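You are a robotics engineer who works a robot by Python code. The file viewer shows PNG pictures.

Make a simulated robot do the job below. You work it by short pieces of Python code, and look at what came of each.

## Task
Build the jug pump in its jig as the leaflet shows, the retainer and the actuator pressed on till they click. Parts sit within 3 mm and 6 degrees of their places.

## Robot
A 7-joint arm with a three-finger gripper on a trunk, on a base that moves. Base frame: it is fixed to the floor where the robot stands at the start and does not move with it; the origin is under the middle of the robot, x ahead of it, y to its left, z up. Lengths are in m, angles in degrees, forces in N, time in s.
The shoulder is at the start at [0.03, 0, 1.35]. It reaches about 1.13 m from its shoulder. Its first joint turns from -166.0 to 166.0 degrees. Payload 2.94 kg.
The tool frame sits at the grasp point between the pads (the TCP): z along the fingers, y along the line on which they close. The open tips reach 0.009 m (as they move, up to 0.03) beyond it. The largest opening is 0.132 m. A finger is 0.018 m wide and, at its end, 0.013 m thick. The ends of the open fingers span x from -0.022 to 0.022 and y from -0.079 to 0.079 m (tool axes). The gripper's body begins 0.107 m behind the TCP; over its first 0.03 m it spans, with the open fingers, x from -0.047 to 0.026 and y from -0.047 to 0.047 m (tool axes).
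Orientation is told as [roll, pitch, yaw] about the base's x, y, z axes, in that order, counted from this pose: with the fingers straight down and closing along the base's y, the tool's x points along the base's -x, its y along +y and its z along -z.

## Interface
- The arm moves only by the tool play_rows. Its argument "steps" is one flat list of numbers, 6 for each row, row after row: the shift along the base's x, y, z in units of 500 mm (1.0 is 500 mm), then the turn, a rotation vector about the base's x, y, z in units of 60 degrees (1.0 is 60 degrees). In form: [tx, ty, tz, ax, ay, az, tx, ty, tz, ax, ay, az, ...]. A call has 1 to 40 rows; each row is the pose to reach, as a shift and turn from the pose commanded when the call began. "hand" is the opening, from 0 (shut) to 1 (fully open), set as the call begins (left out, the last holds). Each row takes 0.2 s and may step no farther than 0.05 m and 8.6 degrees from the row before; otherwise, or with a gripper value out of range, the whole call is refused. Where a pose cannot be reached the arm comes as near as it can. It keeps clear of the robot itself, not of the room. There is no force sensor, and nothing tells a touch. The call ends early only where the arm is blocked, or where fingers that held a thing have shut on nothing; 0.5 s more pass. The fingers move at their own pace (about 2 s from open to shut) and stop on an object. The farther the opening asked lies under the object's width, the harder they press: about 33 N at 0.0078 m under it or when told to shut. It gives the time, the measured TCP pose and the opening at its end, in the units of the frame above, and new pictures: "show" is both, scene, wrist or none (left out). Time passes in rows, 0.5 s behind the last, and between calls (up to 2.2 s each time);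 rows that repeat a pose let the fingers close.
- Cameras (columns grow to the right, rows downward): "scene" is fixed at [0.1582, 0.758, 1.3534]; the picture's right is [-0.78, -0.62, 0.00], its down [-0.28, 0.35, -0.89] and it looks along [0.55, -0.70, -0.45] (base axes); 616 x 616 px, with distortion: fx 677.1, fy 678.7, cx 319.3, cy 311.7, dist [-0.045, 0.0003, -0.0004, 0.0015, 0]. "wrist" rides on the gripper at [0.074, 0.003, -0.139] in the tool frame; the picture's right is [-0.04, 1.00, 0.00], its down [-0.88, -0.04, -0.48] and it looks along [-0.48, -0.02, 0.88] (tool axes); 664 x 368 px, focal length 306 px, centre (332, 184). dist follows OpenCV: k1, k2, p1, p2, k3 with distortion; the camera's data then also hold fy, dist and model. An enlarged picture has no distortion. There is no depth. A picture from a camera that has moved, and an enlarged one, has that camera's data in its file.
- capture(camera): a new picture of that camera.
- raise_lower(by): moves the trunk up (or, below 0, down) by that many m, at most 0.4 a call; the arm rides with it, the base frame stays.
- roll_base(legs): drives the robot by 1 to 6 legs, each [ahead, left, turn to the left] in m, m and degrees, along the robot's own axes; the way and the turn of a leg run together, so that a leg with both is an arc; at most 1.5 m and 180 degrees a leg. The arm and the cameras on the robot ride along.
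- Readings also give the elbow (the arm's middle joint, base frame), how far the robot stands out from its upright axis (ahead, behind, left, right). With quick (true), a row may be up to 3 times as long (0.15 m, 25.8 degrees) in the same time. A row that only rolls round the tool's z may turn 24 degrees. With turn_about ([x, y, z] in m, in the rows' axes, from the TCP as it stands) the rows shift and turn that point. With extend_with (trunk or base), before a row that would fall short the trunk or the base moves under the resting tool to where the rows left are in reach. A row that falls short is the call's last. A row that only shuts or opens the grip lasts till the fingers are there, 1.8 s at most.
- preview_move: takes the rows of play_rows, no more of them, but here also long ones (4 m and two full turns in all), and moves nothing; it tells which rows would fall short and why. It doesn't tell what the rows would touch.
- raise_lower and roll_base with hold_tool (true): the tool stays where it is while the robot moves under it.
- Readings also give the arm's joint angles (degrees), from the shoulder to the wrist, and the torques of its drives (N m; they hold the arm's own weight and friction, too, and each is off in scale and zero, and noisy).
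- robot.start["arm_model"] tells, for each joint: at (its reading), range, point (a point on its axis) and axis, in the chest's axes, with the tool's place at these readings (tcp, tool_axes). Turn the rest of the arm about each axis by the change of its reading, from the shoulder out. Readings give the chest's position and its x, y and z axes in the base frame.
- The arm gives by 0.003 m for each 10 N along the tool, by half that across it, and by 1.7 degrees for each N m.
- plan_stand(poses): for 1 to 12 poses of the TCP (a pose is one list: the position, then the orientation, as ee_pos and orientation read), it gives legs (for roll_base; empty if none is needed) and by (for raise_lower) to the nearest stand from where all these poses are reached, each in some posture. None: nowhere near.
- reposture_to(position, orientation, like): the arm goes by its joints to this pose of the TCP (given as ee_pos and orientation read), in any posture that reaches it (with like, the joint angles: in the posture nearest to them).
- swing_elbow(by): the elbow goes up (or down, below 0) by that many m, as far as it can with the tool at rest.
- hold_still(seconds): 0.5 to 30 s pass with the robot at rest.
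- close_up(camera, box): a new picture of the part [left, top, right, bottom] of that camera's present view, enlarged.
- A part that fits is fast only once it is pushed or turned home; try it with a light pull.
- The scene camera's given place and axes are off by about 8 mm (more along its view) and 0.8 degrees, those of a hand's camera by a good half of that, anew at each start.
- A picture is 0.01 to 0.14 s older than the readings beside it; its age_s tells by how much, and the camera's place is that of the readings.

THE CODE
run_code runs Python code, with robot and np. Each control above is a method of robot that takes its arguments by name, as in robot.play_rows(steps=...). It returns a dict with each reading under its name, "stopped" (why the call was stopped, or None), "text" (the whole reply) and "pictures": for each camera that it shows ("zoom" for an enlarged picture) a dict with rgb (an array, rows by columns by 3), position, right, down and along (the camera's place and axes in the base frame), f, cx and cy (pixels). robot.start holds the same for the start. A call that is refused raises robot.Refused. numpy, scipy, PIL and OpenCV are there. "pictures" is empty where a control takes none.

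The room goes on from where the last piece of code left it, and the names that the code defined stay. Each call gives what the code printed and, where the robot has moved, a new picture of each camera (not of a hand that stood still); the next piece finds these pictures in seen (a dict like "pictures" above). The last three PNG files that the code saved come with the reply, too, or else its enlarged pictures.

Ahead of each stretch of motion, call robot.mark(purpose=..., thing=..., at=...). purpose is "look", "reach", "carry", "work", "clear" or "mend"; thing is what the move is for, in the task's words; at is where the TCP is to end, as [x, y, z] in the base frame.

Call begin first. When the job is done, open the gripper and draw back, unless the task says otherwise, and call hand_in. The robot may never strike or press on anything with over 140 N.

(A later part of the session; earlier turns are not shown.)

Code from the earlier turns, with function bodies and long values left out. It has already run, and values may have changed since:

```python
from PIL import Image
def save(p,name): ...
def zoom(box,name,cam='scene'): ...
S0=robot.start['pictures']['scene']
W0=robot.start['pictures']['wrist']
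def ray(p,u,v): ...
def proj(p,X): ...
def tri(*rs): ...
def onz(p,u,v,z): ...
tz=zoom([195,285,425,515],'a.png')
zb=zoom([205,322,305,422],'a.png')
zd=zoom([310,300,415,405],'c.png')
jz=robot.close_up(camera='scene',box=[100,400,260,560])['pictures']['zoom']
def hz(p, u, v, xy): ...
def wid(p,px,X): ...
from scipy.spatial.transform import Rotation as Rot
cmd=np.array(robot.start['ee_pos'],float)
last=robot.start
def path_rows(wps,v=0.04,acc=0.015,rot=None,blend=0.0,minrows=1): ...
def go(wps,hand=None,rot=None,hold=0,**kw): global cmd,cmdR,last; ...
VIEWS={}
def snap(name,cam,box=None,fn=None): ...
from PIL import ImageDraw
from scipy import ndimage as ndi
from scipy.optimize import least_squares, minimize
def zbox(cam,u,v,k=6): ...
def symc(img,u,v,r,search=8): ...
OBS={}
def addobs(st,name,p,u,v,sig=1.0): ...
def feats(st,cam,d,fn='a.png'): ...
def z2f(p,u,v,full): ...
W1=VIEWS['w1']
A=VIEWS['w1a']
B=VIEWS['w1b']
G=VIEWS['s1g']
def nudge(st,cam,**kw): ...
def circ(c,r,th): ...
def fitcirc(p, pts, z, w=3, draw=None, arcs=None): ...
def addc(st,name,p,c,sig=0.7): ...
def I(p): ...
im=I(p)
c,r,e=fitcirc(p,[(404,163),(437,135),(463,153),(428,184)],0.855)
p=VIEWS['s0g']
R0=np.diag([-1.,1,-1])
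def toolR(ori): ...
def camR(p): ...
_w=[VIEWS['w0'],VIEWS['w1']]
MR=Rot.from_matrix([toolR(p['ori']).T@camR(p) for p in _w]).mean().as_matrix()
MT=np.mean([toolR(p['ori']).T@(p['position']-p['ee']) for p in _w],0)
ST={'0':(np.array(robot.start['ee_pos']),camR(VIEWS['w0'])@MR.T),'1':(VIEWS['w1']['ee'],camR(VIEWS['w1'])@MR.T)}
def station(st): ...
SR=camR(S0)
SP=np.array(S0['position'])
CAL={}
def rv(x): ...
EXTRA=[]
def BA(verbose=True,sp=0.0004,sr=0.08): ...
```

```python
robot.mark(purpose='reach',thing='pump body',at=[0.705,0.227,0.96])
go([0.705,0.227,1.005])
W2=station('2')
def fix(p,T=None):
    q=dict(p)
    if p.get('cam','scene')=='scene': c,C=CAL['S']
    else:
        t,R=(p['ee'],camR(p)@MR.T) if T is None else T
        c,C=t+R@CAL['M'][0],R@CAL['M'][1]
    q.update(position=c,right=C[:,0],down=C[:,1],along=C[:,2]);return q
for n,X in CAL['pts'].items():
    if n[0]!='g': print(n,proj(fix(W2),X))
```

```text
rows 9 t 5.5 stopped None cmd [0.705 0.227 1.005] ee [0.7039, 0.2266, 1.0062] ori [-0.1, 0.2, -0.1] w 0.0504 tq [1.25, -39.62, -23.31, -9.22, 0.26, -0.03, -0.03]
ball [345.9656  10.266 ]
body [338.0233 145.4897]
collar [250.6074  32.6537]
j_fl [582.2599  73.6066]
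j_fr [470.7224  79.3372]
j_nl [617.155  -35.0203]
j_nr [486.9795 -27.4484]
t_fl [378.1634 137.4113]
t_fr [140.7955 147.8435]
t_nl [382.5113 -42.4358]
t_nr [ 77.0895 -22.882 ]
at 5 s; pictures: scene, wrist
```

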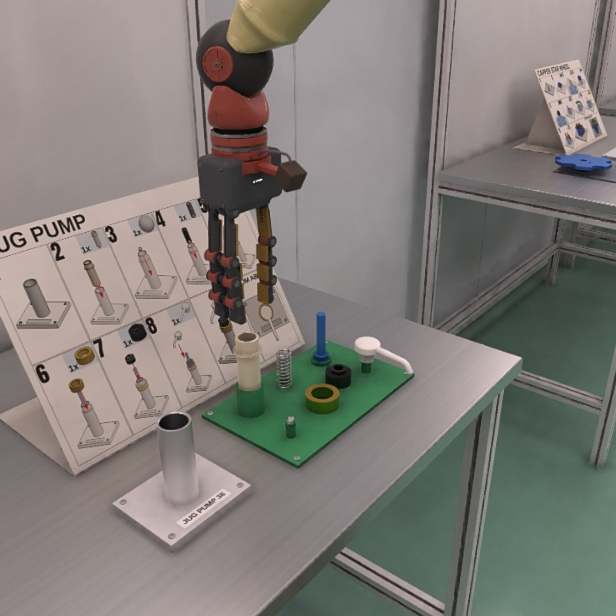

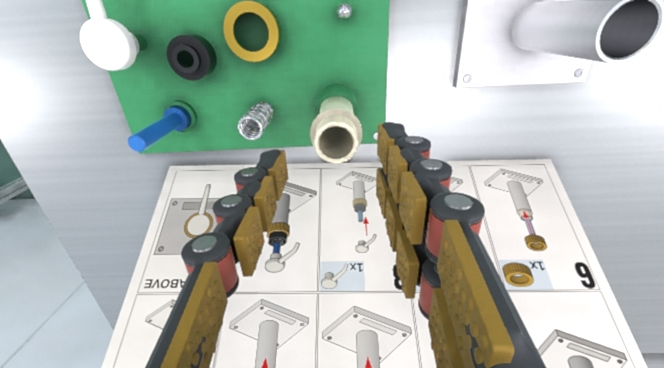

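```python
def mont(ims,fn,cols=2):
    w=max(i.width for i in ims);h=max(i.height for i in ims);M=Image.new('RGB',(w*cols,h*((len(ims)+cols-1)//cols)))
    for k,i in enumerate(ims):M.paste(i,(w*(k%cols),h*(k//cols)))
    M.save(fn)
L=[('body',336,135),('jig',628,31),('col',251,31),('ret',190,58),('ball',345,20),('act',107,42),('pis',160,130),('spr',255,120)]
ims=[I(snap('2'+n,'wrist',zbox('wrist',u,v,5.5))) for n,u,v in L]
mont(ims[:4],'a.png');mont(ims[4:],'b.png')
snap('s2g','scene',[140,140,360,360],'c.png');
```

```text
at 5 s; pictures: a.png, b.png, c.png
```

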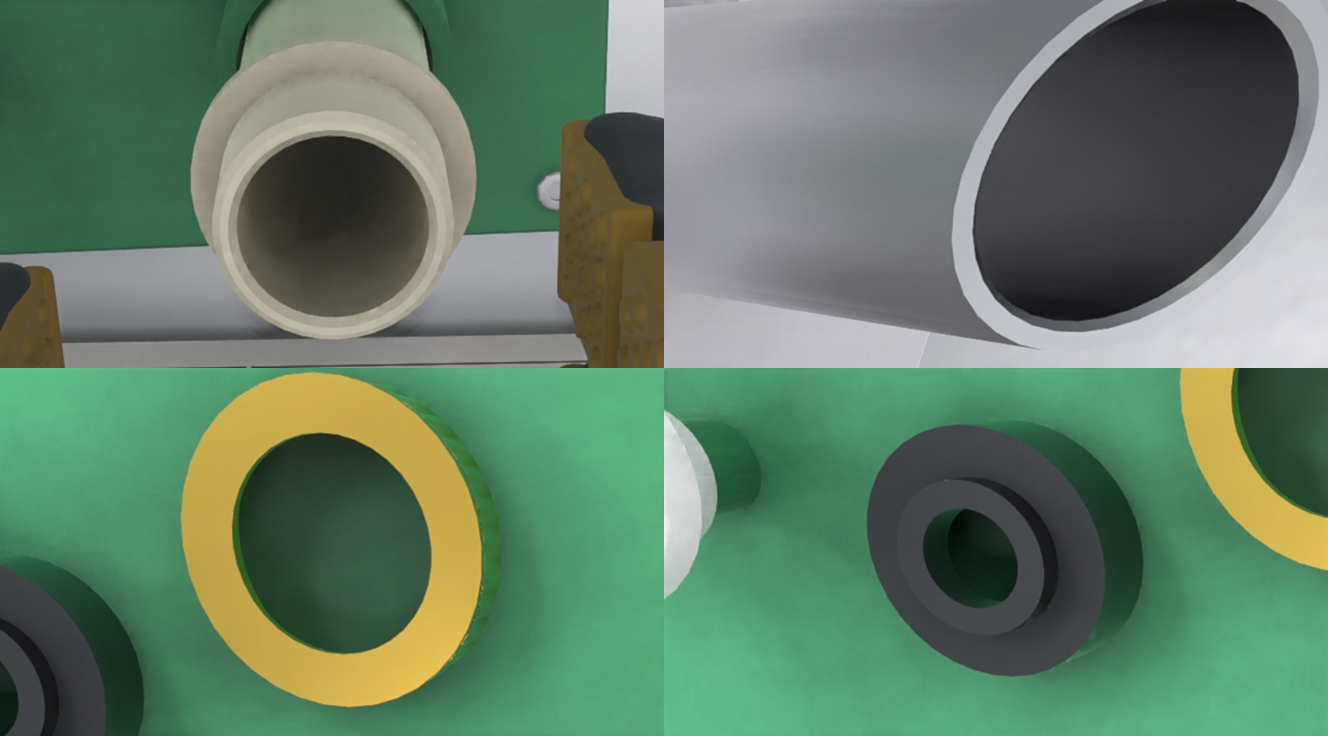

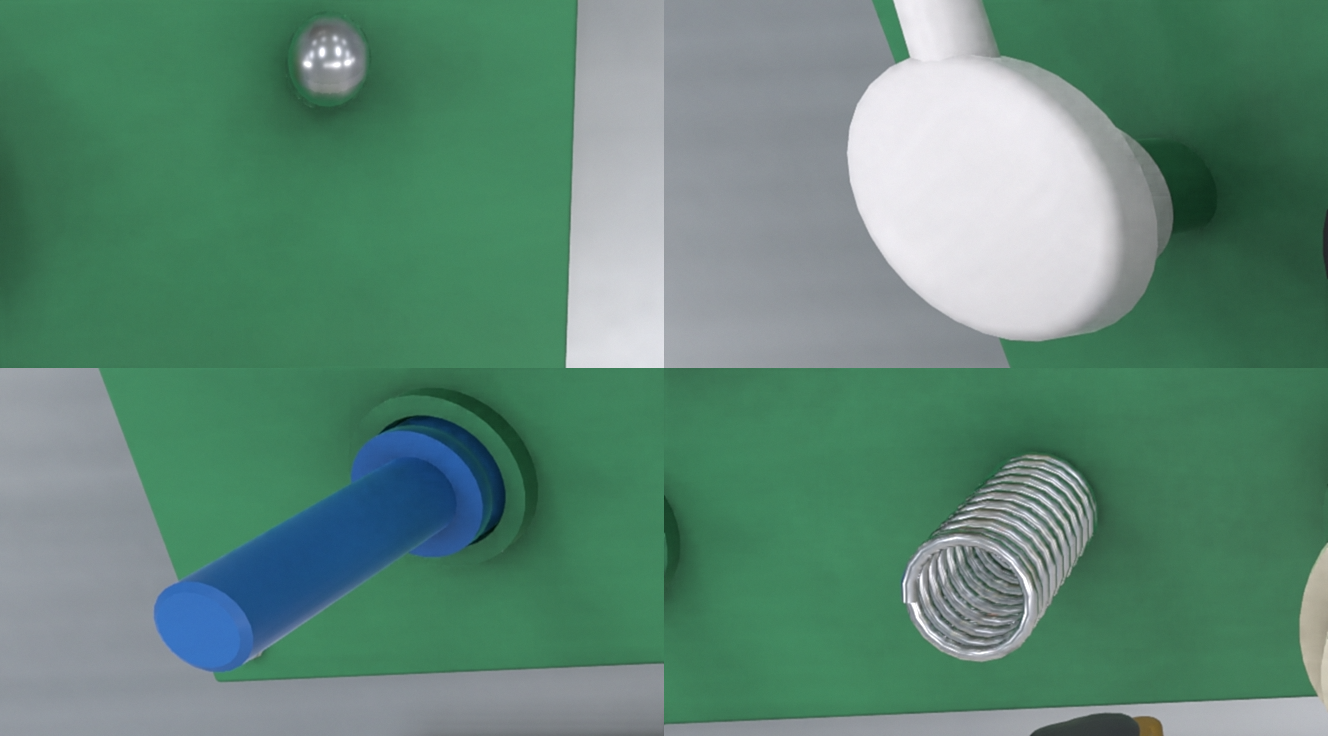

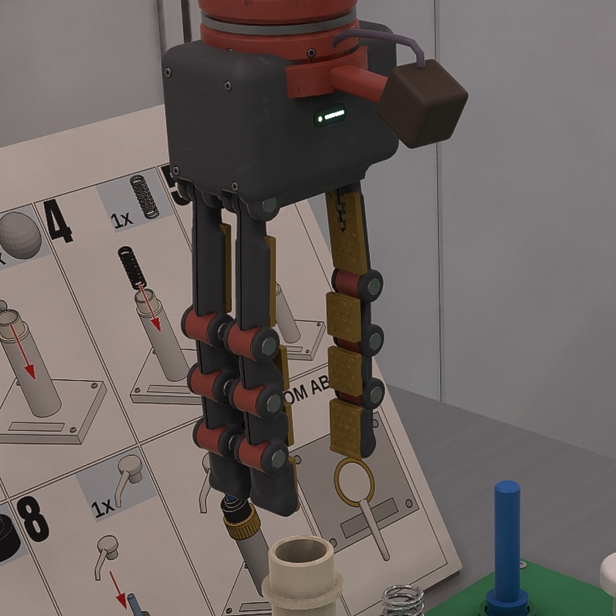

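```python
V=VIEWS;ims=[]
def F(st,name,p,pts,z,w=3,sig=0.7,arcs=None,add=True):
    im=I(p);q=fix(p);c,r,e=fitcirc(q,pts,z,w=w,draw=im,arcs=arcs);print(st,p['cam'],name,c,round(r*2e3,2),round(e,2))
    if add:
        u,v=proj(q,c);addobs(st,name,p,u,v,sig)
    ims.append(im);return c,r
F('2','body',V['2body'],[(229,226),(333,130),(438,222),(335,323)],0.9505,w=2)
F('2','jig',V['2jig'],[(288,240),(330,88),(400,349),(500,315),(600,225),(655,90),(420,3)],0.947)
F('2','collar',V['2col'],[(181,155),(310,4),(482,190),(350,339)],0.858)
F('2','ret',V['2ret'],[(259,180),(296,140),(354,200),(316,240)],0.864)
addobs('2','ball',V['2ball'],332,59.5,1.5)
addobs('2','pis',V['2pis'],197,263,1.5)
mont(ims,'a.png')
G=V['s2g']
feats('2','wrist',dict(j_fr=(467,78,4),j_fl=(579,73,4),f1=(249,172,7),f2=(230,201,9),f3=(203,243,11),f4=(414,140,7),f5=(431,165,9),f6=(458,202,11)),'b.png')
feats('2','scene',dict(g1=z2f(G,168,72,S0)+(2,),g2=z2f(G,228,85,S0)+(2.5,),g3=z2f(G,176,171,S0)+(2,),g4=z2f(G,235,186,S0)+(2,),f1=z2f(G,377,394,S0)+(3,),f2=z2f(G,376,341,S0)+(3,),f3=z2f(G,375,286,S0)+(3,),f4=z2f(G,279,460,S0)+(3,),f5=z2f(G,273,405,S0)+(3,),f6=z2f(G,270,347,S0)+(3,)),'c.png')
```

```text
2 wrist body [0.7037 0.226  0.9505] 25.43 0.12
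2 wrist jig [0.6437 0.3944 0.947 ] 35.22 0.4
2 wrist collar [0.6373 0.158  0.858 ] 45.41 0.2
2 wrist ret [0.6548 0.1001 0.864 ] 14.37 0.02
at 5 s; pictures: a.png, b.png, c.png
```

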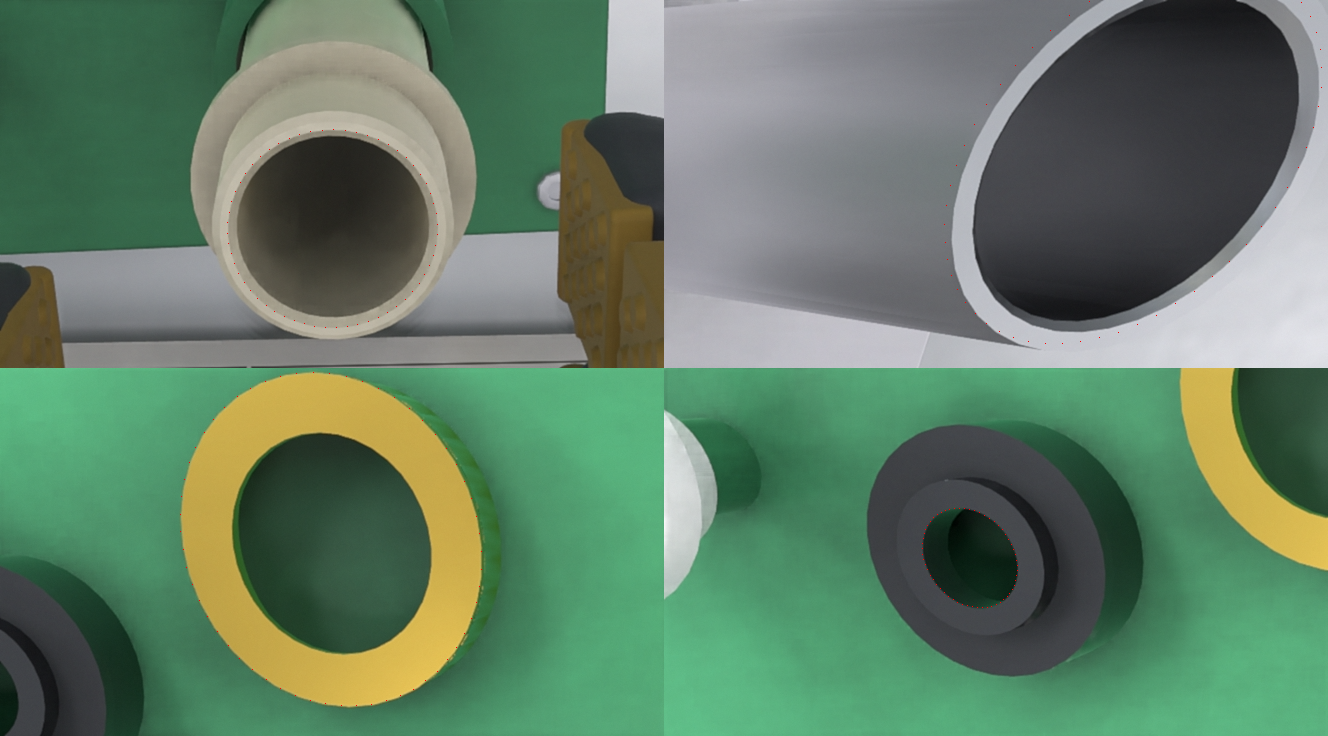

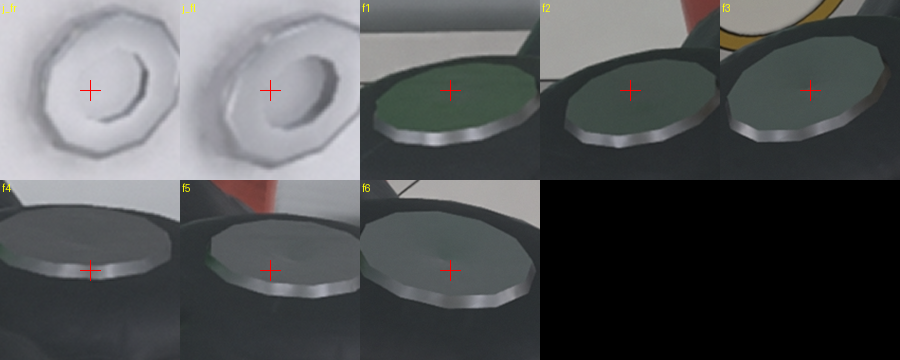

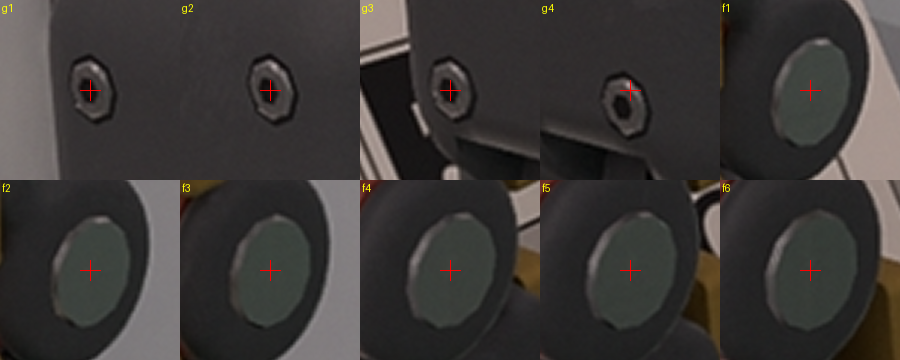

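```python
for n,h in dict(f1=54,f4=54,f2=70,f5=70,f3=85,f6=85).items(): OBS[('2','wrist',n)]['h']=h;OBS[('2','wrist',n)]['s']*=2
nudge('2','wrist',j_fr=(113,84),j_fl=(122,92),f1=(98,97),f2=(102,97),f3=(87,83),f4=(83,56),f5=(111,72),f6=(86,73))
nudge('2','scene',f1=(93,93),f2=(93,93),f3=(93,92),f4=(94,91),f5=(94,91),f6=(94,91),g4=(83,105))
ims=[]
F('2','jig',V['2jig'],[(309,228),(396,332),(655,88),(551,275)],0.947,sig=1)
mont(ims,'a.png',1)
def up(p,box,k=3):
    l,t,r,b=box;q=dict(p);q['rgb']=np.array(Image.fromarray(p['rgb']).crop(box).resize(((r-l)*k,(b-t)*k),Image.BICUBIC));q.update(f=p['f']*k,cx=(p['cx']-l)*k,cy=(p['cy']-t)*k);return q
pj=snap('sjig','scene',zbox('scene',175,421));pj=up(pj,(183,228,433,388))
pb=snap('sbody2','scene',zbox('scene',247,340));pb=up(pb,(183,228,433,388))
mont([I(pj),I(pb)],'b.png',1)
pr=snap('sret','scene',zbox('scene',335,355),'c.png')
```

```text
2 wrist jig [0.644  0.3959 0.947 ] 32.28 0.22
at 5 s; pictures: a.png, b.png, c.png
```

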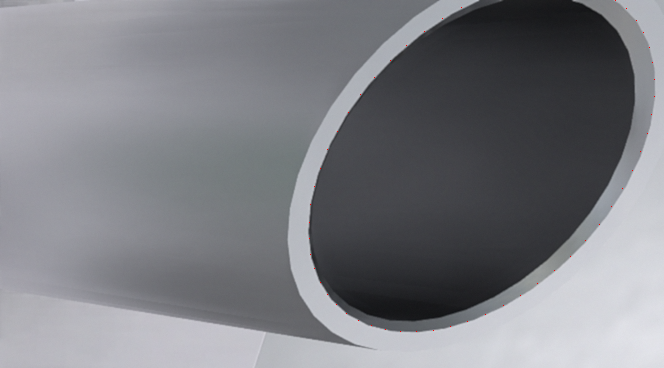

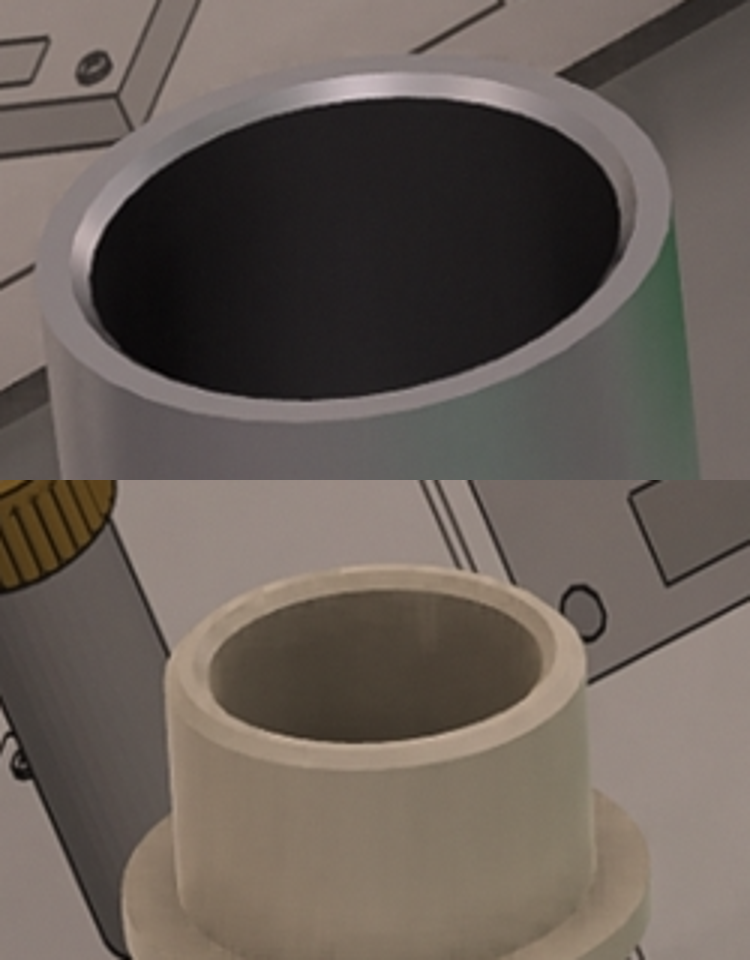

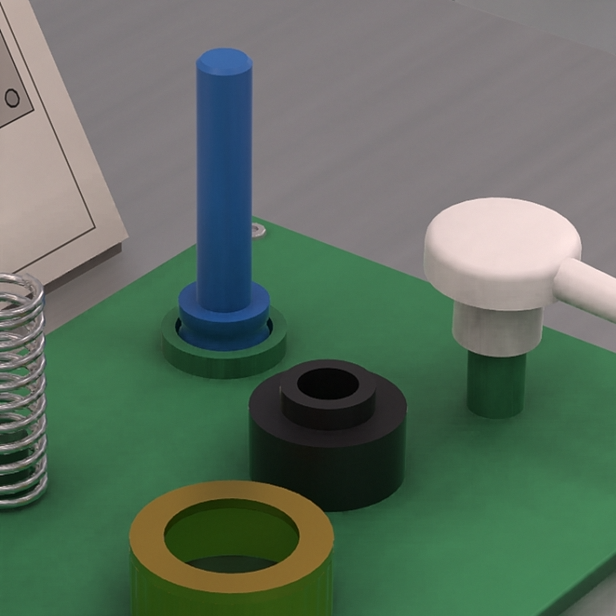

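```python
ims=[]
F('2','jig',pj,[(70,265),(400,70),(637,205),(310,400)],0.947,sig=2,w=3)
F('1','body',pb,[(194,186),(376,93),(558,172),(365,263)],0.9505,sig=2.5,w=2)
OBS[('1','wrist','body')]['s']*=3
F('2','ret',pr,[(297,384),(328,368),(359,384),(328,399)],0.864,sig=1)
addobs('2','pis',pr,224.5,58,1.2)
mont(ims[:2],'a.png',1)
BA()
```

```text
2 scene jig [0.6423 0.403  0.947 ] 32.7 0.48
1 scene body [0.7066 0.2257 0.9505] 25.84 0.57
2 scene ret [0.6543 0.0995 0.864 ] 14.65 0.01
cost 8.201291231847083
scene [0.9985 3.6458 8.2947] [-0.2636 -0.0475  0.2293] wrist [ 0.3431 -0.9965  1.889 ] [0.5775 0.248  0.1388] sd [3.641  3.6489 3.7838] [0.1757 0.2697 0.1258]
0 [0.0709 0.0913 0.1703] [ 0.0847 -0.0423 -0.0327]
1 [-0.1618 -0.238  -0.609 ] [-0.0733 -0.0066 -0.0209]
2 [0.0868 0.1328 0.3532] [-0.0216  0.0552  0.0514]
ball [0.623  0.2352 0.8589] [4.0053 3.759  3.8951]
body [0.7033 0.2249 0.9477] [3.8819 3.7108 3.895 ]
collar [0.6351 0.1554 0.8546] [4.0681 3.783  3.8939]
f1 [ 0.0138 -0.0419 -0.008 ] [3.7727 3.6881 3.8849]
f2 [ 0.0135 -0.0428 -0.0337] [3.7389 3.6826 3.8883]
f3 [ 0.0132 -0.0436 -0.0596] [3.7114 3.6836 3.8991]
f4 [ 0.0266  0.0337 -0.0083] [3.737  3.6587 3.8285]
f5 [ 0.0264  0.0342 -0.0341] [3.7083 3.6528 3.8228]
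f6 [ 0.0262  0.0349 -0.06  ] [3.6833 3.649  3.8174]
g1 [-0.0151  0.0409 -0.1677] [4.2875 4.2403 4.0292]
g2 [ 0.0188  0.0411 -0.1679] [4.2517 4.2393 3.9828]
g3 [-0.0148  0.0411 -0.1279] [4.208  4.1425 4.031 ]
g4 [ 0.0191  0.0414 -0.1281] [4.1904 4.1526 3.9859]
j_fl [0.6829 0.4501 0.8437] [3.9652 3.7488 3.9343]
j_fr [0.6832 0.3484 0.8437] [4.0276 3.7142 3.937 ]
j_nl [0.6018 0.4496 0.8437] [3.8257 3.7325 3.9352]
j_nr [0.6018 0.3484 0.8437] [3.9576 3.7613 3.9317]
jig [0.6429 0.3992 0.9414] [3.8005 3.6934 3.8398]
pis [0.7086 0.0656 0.9167] [4.0669 3.8324 4.0629]
ret [0.653  0.0957 0.8593] [4.1142 3.8215 3.963 ]
t_fl [0.7373 0.2669 0.8378] [4.5115 3.9336 3.9023]
t_fr [0.7388 0.0154 0.8378] [4.7211 3.819  3.9023]
t_nl [0.587  0.266  0.8378] [4.0117 3.7758 3.8997]
t_nr [0.5879 0.0149 0.8378] [4.2816 3.8381 3.9023]
big []
at 5 s; pictures: a.png
```

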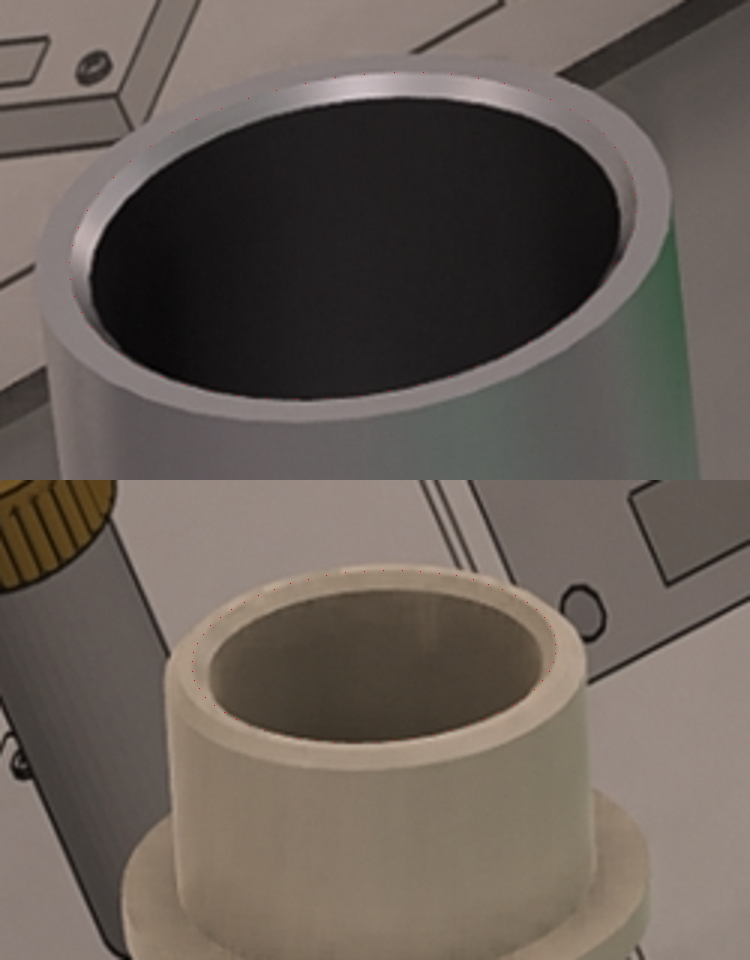

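```python
EXTRA[:]=[lambda P:[(P['f1'][1]+P['f4'][1])/3e-4,(P['f2'][1]+P['f5'][1])/3e-4,(P['f3'][1]+P['f6'][1])/3e-4,(P['g1'][0]+P['g2'][0])/4e-4,(P['g3'][0]+P['g4'][0])/4e-4,
  (P['f1'][0]-P['f3'][0])/2e-4,(P['f4'][0]-P['f6'][0])/2e-4,(P['f1'][2]-P['f4'][2])/2e-4,(P['f3'][2]-P['f6'][2])/2e-4,(P['g1'][1]-P['g2'][1])/2e-4,(P['g3'][1]-P['g4'][1])/2e-4]]
BA()
snap('s2tip','scene',zbox('scene',243,300),'a.png')
mont([I(snap('w2tipL','wrist',zbox('wrist',268,175,5))),I(snap('w2tipR','wrist',zbox('wrist',400,160,4)))],'b.png',1)
```

```text
cost 9.893019057921954
scene [0.5066 7.229  6.4209] [-0.3512 -0.2682  0.3716] wrist [-1.5459  3.3845  1.4726] [ 0.7239 -0.0041  0.0462] sd [1.8958 0.2713 3.7091] [0.125  0.1838 0.107 ]
0 [0.113  0.1141 0.2038] [ 0.094  -0.0413 -0.0328]
1 [-0.2389 -0.2595 -0.6291] [-0.0759 -0.0109 -0.0174]
2 [0.1196 0.1217 0.3349] [-0.0173  0.0679  0.0476]
ball [0.6261 0.2389 0.8592] [1.9492 0.6172 3.8264]
body [0.7061 0.2289 0.9484] [1.9965 0.4603 3.797 ]
collar [0.6384 0.159  0.8552] [1.9381 0.585  3.8177]
f1 [ 0.0113 -0.0377 -0.009 ] [1.952  0.2117 3.7463]
f2 [ 0.0112 -0.0384 -0.0348] [1.9286 0.2298 3.7483]
f3 [ 0.0113 -0.0391 -0.0608] [1.958  0.2214 3.7201]
f4 [ 0.0242  0.0378 -0.009 ] [1.9348 0.1869 3.7416]
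f5 [ 0.0242  0.0383 -0.0348] [1.9513 0.1953 3.7275]
f6 [ 0.0242  0.0391 -0.0608] [1.9456 0.2242 3.717 ]
g1 [-0.017   0.0452 -0.1686] [0.249  1.9759 3.7962]
g2 [ 0.0169  0.0452 -0.1686] [0.2406 1.9767 3.7802]
g3 [-0.0169  0.0453 -0.1287] [0.2324 1.9487 3.8069]
g4 [ 0.0169  0.0453 -0.1288] [0.2301 1.9508 3.7894]
j_fl [0.6858 0.4538 0.8437] [2.1765 0.9751 3.8494]
j_fr [0.6863 0.3523 0.8437] [2.1208 0.7108 3.8519]
j_nl [0.6043 0.4534 0.8437] [1.983  0.9686 3.8502]
j_nr [0.6047 0.3519 0.8437] [2.0119 0.8011 3.8464]
jig [0.6454 0.403  0.9415] [1.992  0.7801 3.7652]
pis [0.7118 0.0695 0.9179] [1.9561 0.9048 3.9058]
ret [0.6564 0.0994 0.8601] [1.9538 0.709  3.8676]
t_fl [0.7412 0.2702 0.8379] [2.5686 0.9851 3.8293]
t_fr [0.7431 0.0191 0.8379] [2.455  0.6868 3.8293]
t_nl [0.5902 0.2694 0.8379] [1.9654 0.7118 3.8267]
t_nr [0.5916 0.0184 0.8379] [2.0714 0.7017 3.8293]
big []
at 5 s; pictures: a.png, b.png
```

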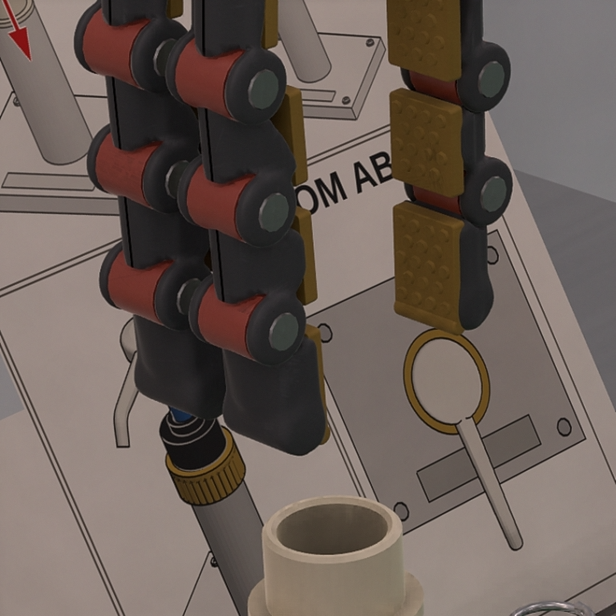

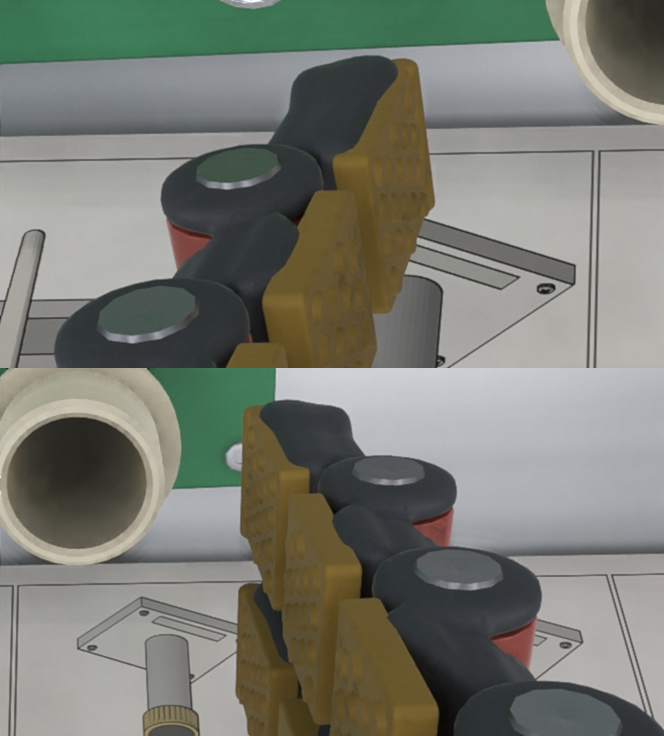

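```python
T2=CAL['T']['2'];s=fix(V['s2tip']);w=fix(V['w2tipL'],T2);w2=fix(V['w2tipR'],T2)
def tl(X,T): return T[1].T@(X-T[0])
for n,a,b in [('tip near',(457,331),(415,62)),('tip far',(395,312),(434,204)),('top near',(457,226),(364,155)),('top far',(394,207),(390,309))]:
    X,e=tri(ray(s,*a),ray(w,*b));print(n,tl(X,T2),e)
X,e=tri(ray(s,329,440),ray(w2,244,407-368));print('pair tip near',tl(X,T2),e)
def ony(p,u,v,T,y):
    o,d=ray(p,u,v);o=tl(o,T);d=T[1].T@d;return o+d*(y-o[1])/d[1]
def ontz(p,u,v,T,z):
    o,d=ray(p,u,v);o=tl(o,T);d=T[1].T@d;return o+d*(z-o[2])/d[2]
for u,v in [(243,408),(241,532),(238,587),(236,690)]: print(ontz(w2,u,v-368,T2,tl(X,T2)[2]))
P=CAL['pts'];q=fix(zb)
b=P['body']
for n,u,v,w_ in [('holder base',283,528,176),('holder top',277,388,181),('flange top',263,170,180),('flange bottom',264,182,180),('top',260,93,143),('bore',260,93,112)]:
    z=hz(q,u,v,b);print(n,z,wid(q,w_,[b[0],b[1],z]))
print('body base',onz(q,283,528,0.837))
q2=fix(V['2spr'],T2)
print('spring top',tri(ray(q,485,188),ray(q2,305,231)),'base',onz(q,489,382,0.838))
q=fix(zd);q2=fix(V['2act'],T2)
print('act base',onz(q,330,416,0.837))
```

```text
tip near [ 0.01   -0.0255  0.0187] [0.00017938511580832935, 0.00017938511580836336]
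tip far [-0.008  -0.0255  0.0196] [0.00011273540040213373, 0.0001127354004021827]
top near [ 0.0103 -0.0267 -0.0053] [9.436763925587313e-05, 9.436763925599945e-05]
top far [-0.0074 -0.0264 -0.0049] [6.780063515813047e-05, 6.780063515813297e-05]
pair tip near [0.0223 0.0255 0.0203] [0.0001416574042304978, 0.00014165740423045366]
[0.0223 0.0253 0.0203]
[0.0046 0.0255 0.0203]
[-0.0038  0.0253  0.0203]
[-0.0208  0.0254  0.0203]
holder base 0.8390012072706386 0.03846002658144532
holder top 0.8752223616698774 0.03884993818942572
flange top 0.9292262003470357 0.03759315783759259
flange bottom 0.9263254599662782 0.03764914237718561
top 0.947590853511283 0.029584076809553786
bore 0.947590853511283 0.02317074547321695
body base [0.7081 0.2268 0.837 ]
spring top (array([0.7114, 0.1541, 0.8896]), [0.00011257811048912659, 0.00011257811048928999]) base [0.7111 0.1547 0.838 ]
act base [0.6414 0.0503 0.837 ]
at 5 s; pictures: none, as the robot has not moved
```

```python
T0=CAL['T']['0'];s=fix(V['s0g']);w=fix(dict(W0,cam='wrist',ee=ST['0'][0]),T0)
for n,a,b in [('tip near',(526,498),(194,168)),('tip far',(474,494),(205,200)),('f1',(555,408),(139,198)),('f2',(572,330),(92,237)),('f3',(587,246),(21,299))]:
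    X,e=tri(ray(s,*a),ray(w,*b));print(n,tl(X,T0),e)
G=fix(V['s2g']);o,d=ray(G,270,206);o=tl(o,T2);d=T2[1].T@d;print('pivot',o+d*(0.0242-o[0])/d[0])
print(last['text']);print(T2, tl(CAL['pts']['body'],T2))
```

```text
tip near [ 0.0101 -0.0673 -0.0014] [0.0003975486949367107, 0.00039754869493662177]
tip far [-0.008  -0.0665 -0.0011] [0.00015145566173381316, 0.00015145566173378733]
f1 [ 0.0109 -0.0781 -0.0304] [0.00018565643245586493, 0.0001856564324557214]
f2 [ 0.0112 -0.0794 -0.056 ] [4.5037085247238084e-05, 4.503708524727887e-05]
f3 [ 0.0115 -0.079  -0.0827] [0.0005015809981814604, 0.0005015809981814354]
pivot [ 0.0242  0.0338 -0.1192]
t: 5.5
ee_pos: [0.7039, 0.2266, 1.0062]
orientation: [-0.1, 0.2, -0.1]
grip_width: 0.0504
joint angles: [-18.5, 45.5, 24.2, 65.7, 0.1, 44.4, 18.6]
joint torques: [1.25, -39.62, -23.31, -9.22, 0.26, -0.03, -0.03]
elbow: [0.3913, 0.1221, 1.5446]
joints allow a turn about the tool's z of: [150.0, -190.0]
trunk travel left (down, up): [-0.414, 0.126]
robot x, y, heading: [-0.0019, -0.0021, 0.2]
stands out: [0.767, 0.27, 0.294, 0.27]
chest position: [0.0085, 0.0046, 1.3486]
chest axes: [[1.0, 0.0, -0.0063], [0.0, 1.0, -0.0031], [0.0063, 0.0031, 1.0]]
(array([0.704 , 0.2267, 1.0065]), array([[-1.    ,  0.0021, -0.004 ],
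       [ 0.0021,  1.    , -0.0031],
       [ 0.004 , -0.0031, -1.    ]])) [-0.0023  0.0024  0.0581]
at 5 s; pictures: none, as the robot has not moved
```

```python
robot.mark(purpose='reach',thing='pump body',at=[0.7068,0.2289,0.953])
go([0.7078,0.2292,0.9515],v=0.02,acc=0.008)
W3=station('3')
snap('3a','wrist',zbox('wrist',335,185,2.5),'a.png')
snap('3s','scene',zbox('scene',247,340),'b.png');
```

```text
rows 5 t 6.8 stopped None cmd [0.7078 0.2292 0.9515] ee [0.7069, 0.2289, 0.9533] ori [0.0, 0.2, -0.1] w 0.0504 tq [1.03, -39.72, -23.54, -10.13, 0.25, 0.02, 0.1]
at 7 s; pictures: scene, wrist, a.png, b.png
```

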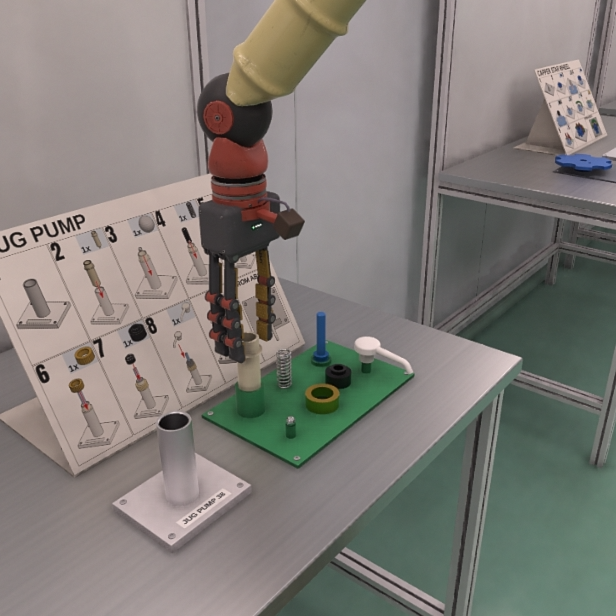

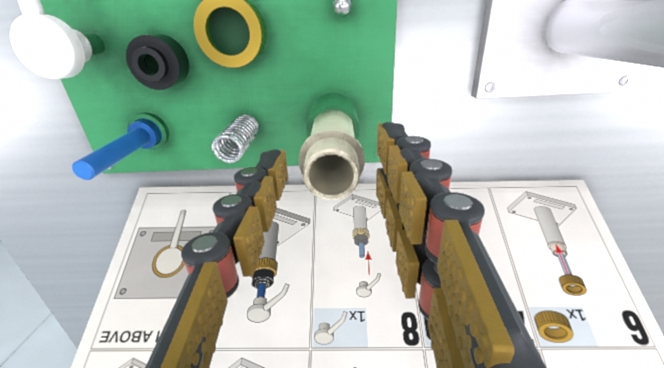

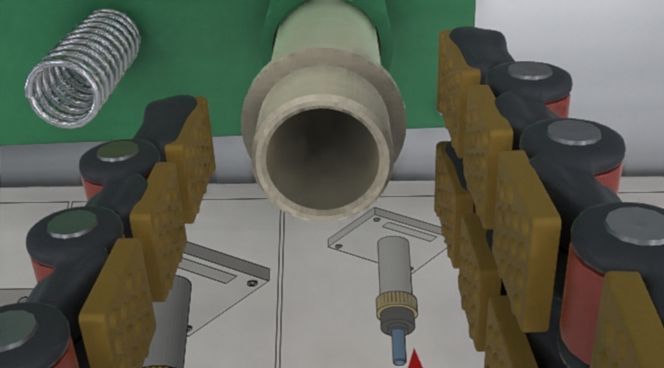

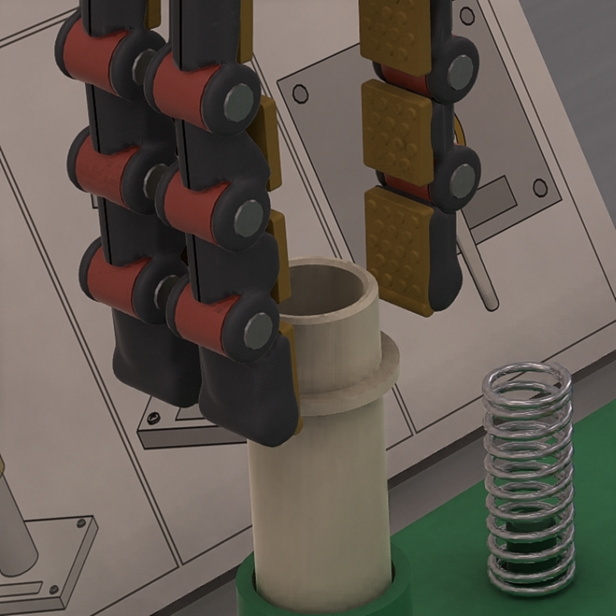

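```python
SF=lambda: fix(dict(S0,cam='scene'))
def autog(st,names=('g1','g2','g3','g4'),fn='c.png'):
    t,R=ST[st];d={n:tuple(proj(SF(),t+R@CAL['pts'][n]))+((2.2,) if n[0]=='g' else (3,)) for n in names}
    feats(st,'scene',d,fn)
def zat(name,cam,X,k=5,fn=None):
    full=fix(snap('_tmp',cam));u,v=proj(full,X);return snap(name,cam,zbox(cam,u,v,k),fn)
def FC(st,name,p,c,dia,**kw):
    q=fix(p);pts=proj(q,circ(np.array(c),dia/2,np.linspace(0,2*np.pi,8,endpoint=False)));return F(st,name,p,pts,c[2],**kw)
autog('3',('g1','g2','g3','g4','f1','f2','f3','f4','f5','f6'))
P=CAL['pts'];ims=[]
FC('3','body',zat('3body','wrist',P['body'],4),P['body'],0.0258,w=3)
FC('3','ret',zat('3ret','wrist',P['ret'],4),P['ret'],0.0146,w=5)
FC('3','collar',zat('3col','wrist',P['collar'],4),P['collar'],0.0458,w=5)
ims.append(I(zat('3pis','wrist',P['pis'],5)))
mont(ims,'a.png')
feats('3','wrist',dict(j_fr=(490,87,5),j_fl=(624,80,5)),'b.png')
```

```text
3 wrist body [0.7058 0.2287 0.9484] 25.8 0.54
3 wrist ret [0.6573 0.0995 0.8601] 14.69 0.04
3 wrist collar [0.6392 0.159  0.8552] 46.18 0.07
at 7 s; pictures: c.png, a.png, b.png
```

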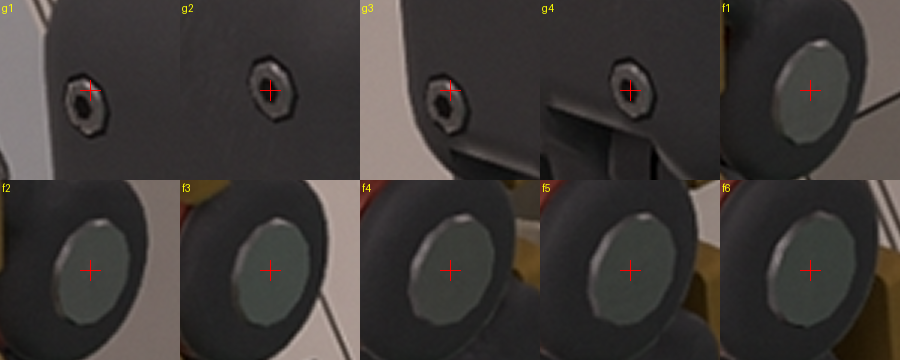

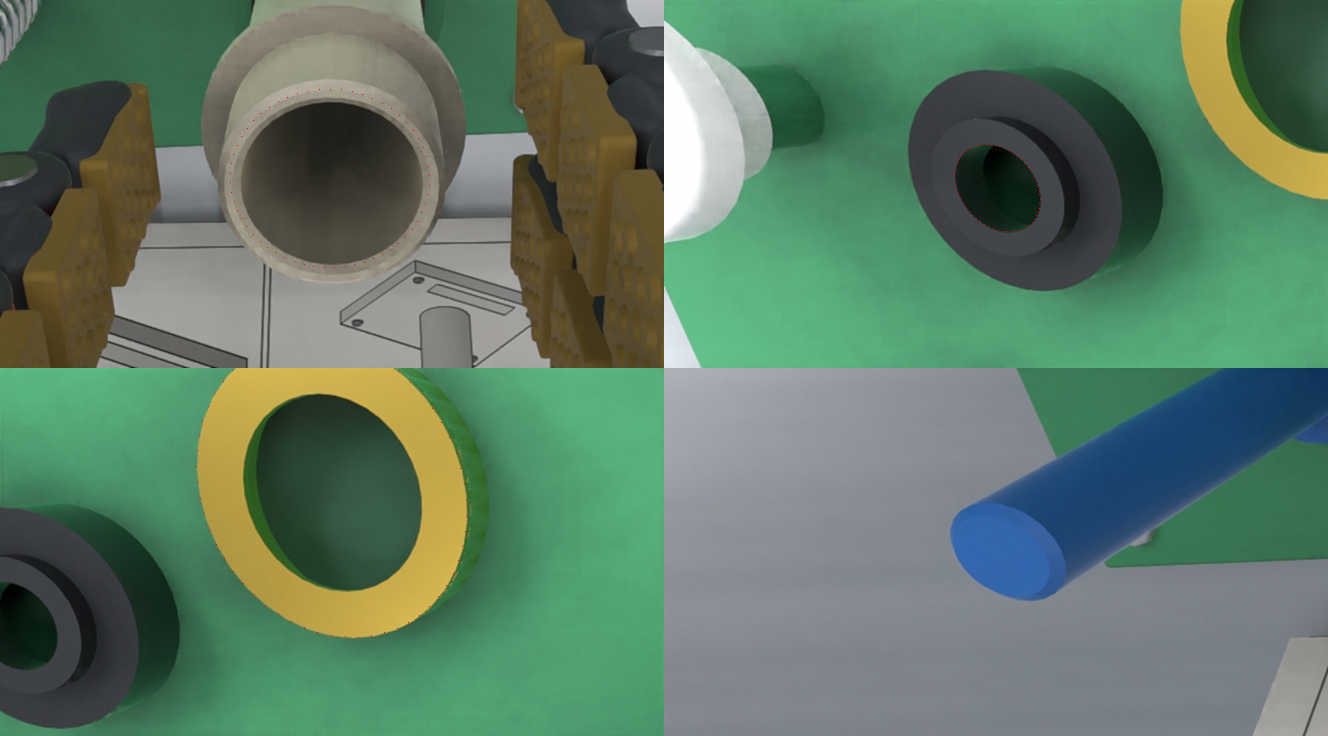

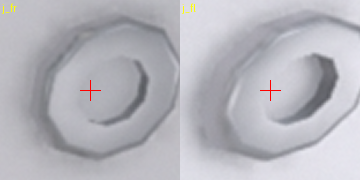

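```python
nudge('3','scene',g1=(83,106),g3=(83,105),f1=(93,93),f2=(93,93),f3=(93,92),f4=(94,91),f5=(94,91),f6=(94,91))
for n in('j_fr','j_fl'):OBS[('3','wrist',n)]['h']=39
nudge('3','wrist',j_fr=(113,91),j_fl=(118,88))
addobs('3','pis',V['3pis'],336.5,186.5,1.5)
ims=[];F('3','body',V['3body'],[(232,184),(330,97),(432,182),(332,271)],0.9484,w=2);mont(ims,'a.png',1)
BA()
print(tl(CAL['pts']['body'],CAL['T']['3']))
```

```text
3 wrist body [0.7069 0.2288 0.9484] 25.84 0.17
cost 12.748456916603528
scene [1.0309 8.0215 5.6683] [-0.3892 -0.3379  0.3368] wrist [-1.9089  3.5584  1.3263] [ 0.7945 -0.088   0.0689] sd [1.2753 0.2312 3.6839] [0.1064 0.1629 0.1016]
0 [0.0747 0.12   0.213 ] [ 0.1063 -0.0361 -0.0233]
1 [-0.141  -0.2692 -0.6193] [-0.0665 -0.0054 -0.0214]
2 [0.4136 0.0661 0.3744] [0.007  0.0404 0.0509]
3 [-0.3373  0.0563 -0.0461] [-0.053   0.0087 -0.0081]
ball [0.6272 0.2387 0.859 ] [1.3565 0.4811 3.7558]
body [0.7072 0.2288 0.9485] [1.3633 0.3285 3.7404]
collar [0.6396 0.1587 0.8551] [1.3661 0.4494 3.7527]
f1 [ 0.0106 -0.0378 -0.009 ] [1.325  0.1842 3.7128]
f2 [ 0.0106 -0.0385 -0.0348] [1.3045 0.2037 3.7143]
f3 [ 0.0106 -0.0392 -0.0608] [1.3229 0.1922 3.6944]
f4 [ 0.0236  0.0378 -0.009 ] [1.3027 0.1623 3.7069]
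f5 [ 0.0236  0.0384 -0.0348] [1.3126 0.1671 3.6963]
f6 [ 0.0236  0.0392 -0.0608] [1.3054 0.1856 3.6903]
g1 [-0.017   0.0459 -0.1689] [0.2376 1.3049 3.7311]
g2 [ 0.0169  0.0459 -0.1688] [0.2312 1.3056 3.72  ]
g3 [-0.0169  0.046  -0.129 ] [0.2254 1.2856 3.7374]
g4 [ 0.0169  0.046  -0.129 ] [0.2221 1.287  3.7254]
j_fl [0.6871 0.4538 0.8434] [1.4811 0.7273 3.7605]
j_fr [0.6876 0.3522 0.8434] [1.459  0.5201 3.7623]
j_nl [0.6055 0.4534 0.8434] [1.3523 0.7262 3.7612]
j_nr [0.606  0.3518 0.8434] [1.3824 0.613  3.7579]
jig [0.6464 0.403  0.9414] [1.3534 0.5625 3.7062]
pis [0.7128 0.0691 0.9178] [1.3984 0.7845 3.8347]
ret [0.6576 0.099  0.86  ] [1.3952 0.5684 3.7972]
t_fl [0.7427 0.2697 0.8377] [1.866  0.8045 3.7512]
t_fr [0.7446 0.0188 0.8377] [1.8904 0.5472 3.7512]
t_nl [0.5913 0.2693 0.8377] [1.3695 0.5607 3.7485]
t_nr [0.5927 0.018  0.8377] [1.5461 0.5903 3.7512]
big []
[-0.0006 -0.0002  0.0048]
at 7 s; pictures: a.png
```

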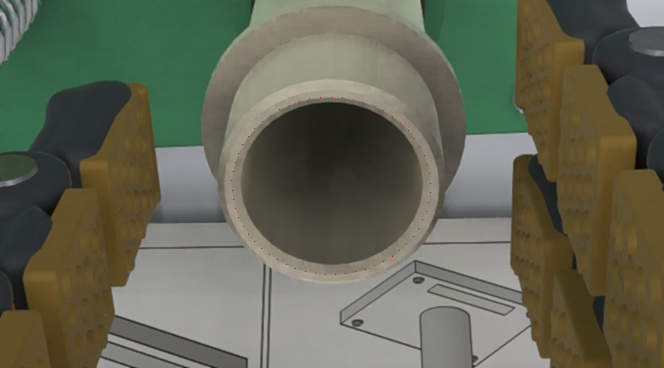

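```python
EXTRA.append(lambda P:[(P['f1'][0]-0.0105)/1e-4,(P['f1'][2]+0.009)/1e-4])
def grip(w):
    return go([cmd.copy()],hand=w/0.1324)
robot.mark(purpose='reach',thing='pump body',at=[0.7069,0.2289,0.953])
grip(0.022)
snap('4a','wrist',zbox('wrist',335,175,3.5),'a.png')
snap('4s','scene',zbox('scene',247,340,4.5),'b.png');
```

```text
rows 1 t 8.5 stopped None cmd [0.7078 0.2292 0.9515] ee [0.7067, 0.2289, 0.9531] ori [-0.1, 0.3, -0.1] w 0.0289 tq [1.31, -40.09, -22.71, -8.78, 0.1, 0.23, 0.13]
at 9 s; pictures: scene, wrist, a.png, b.png
```

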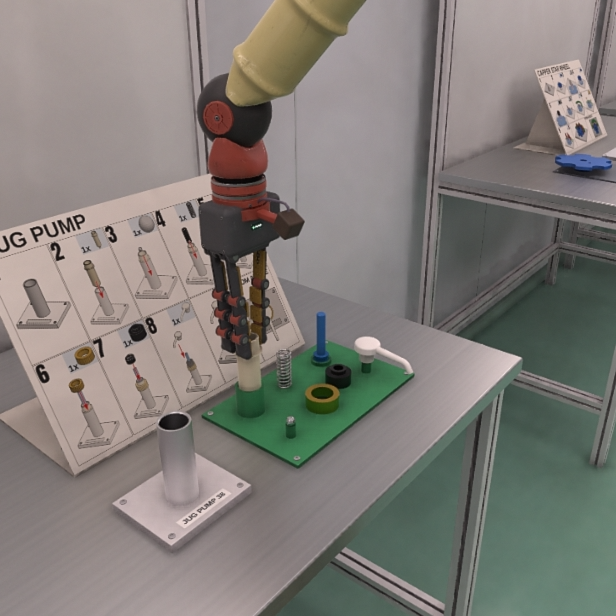

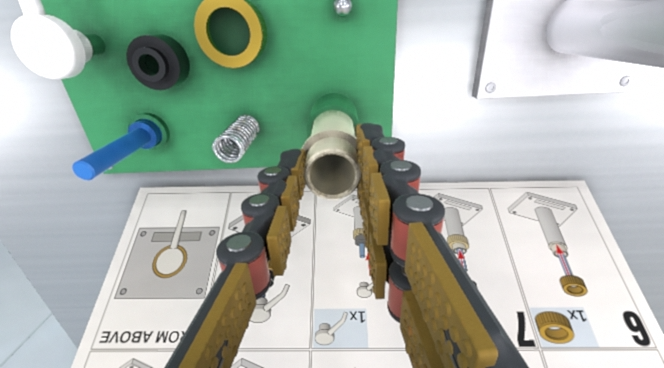

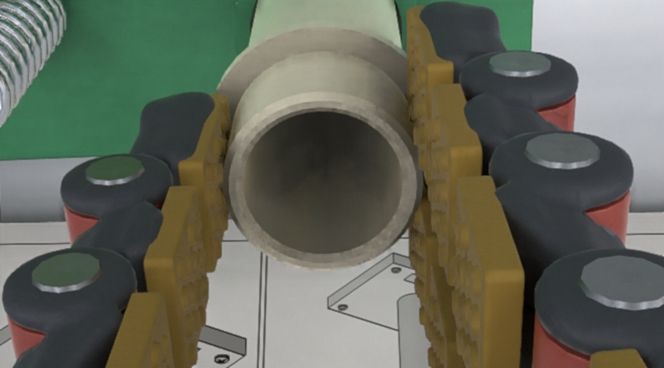

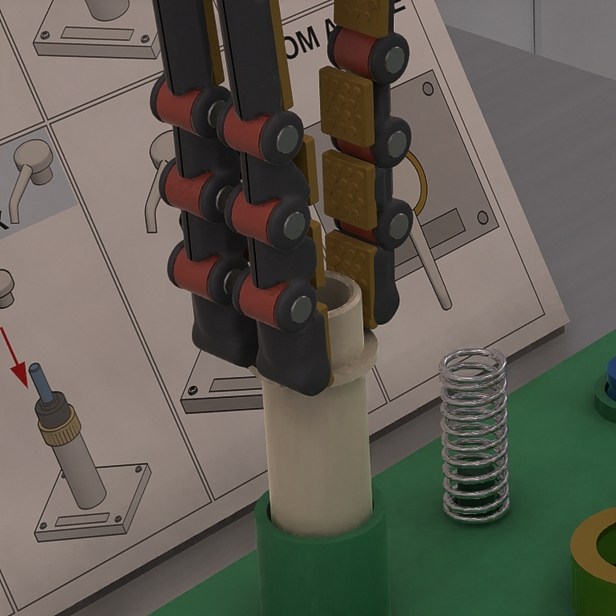

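```python
robot.mark(purpose='carry',thing='pump body',at=[0.6464,0.403,0.969])
go([[0.7078,0.2292,1.072],[0.6474,0.4034,1.068]],v=0.035,acc=0.008,blend=0.06)
W5=station('5')
snap('5a','wrist',zbox('wrist',335,135,2.5),'a.png')
snap('5s','scene',zbox('scene',170,360,3.2),'b.png');
```

```text
rows 12 t 12.0 stopped None cmd [0.6474 0.4034 1.068 ] ee [0.6468, 0.4043, 1.0701] ori [-0.1, 0.3, -0.1] w 0.0289 tq [1.04, -39.87, -25.04, -10.51, 0.08, 0.2, 0.0]
at 12 s; pictures: scene, wrist, a.png, b.png
```

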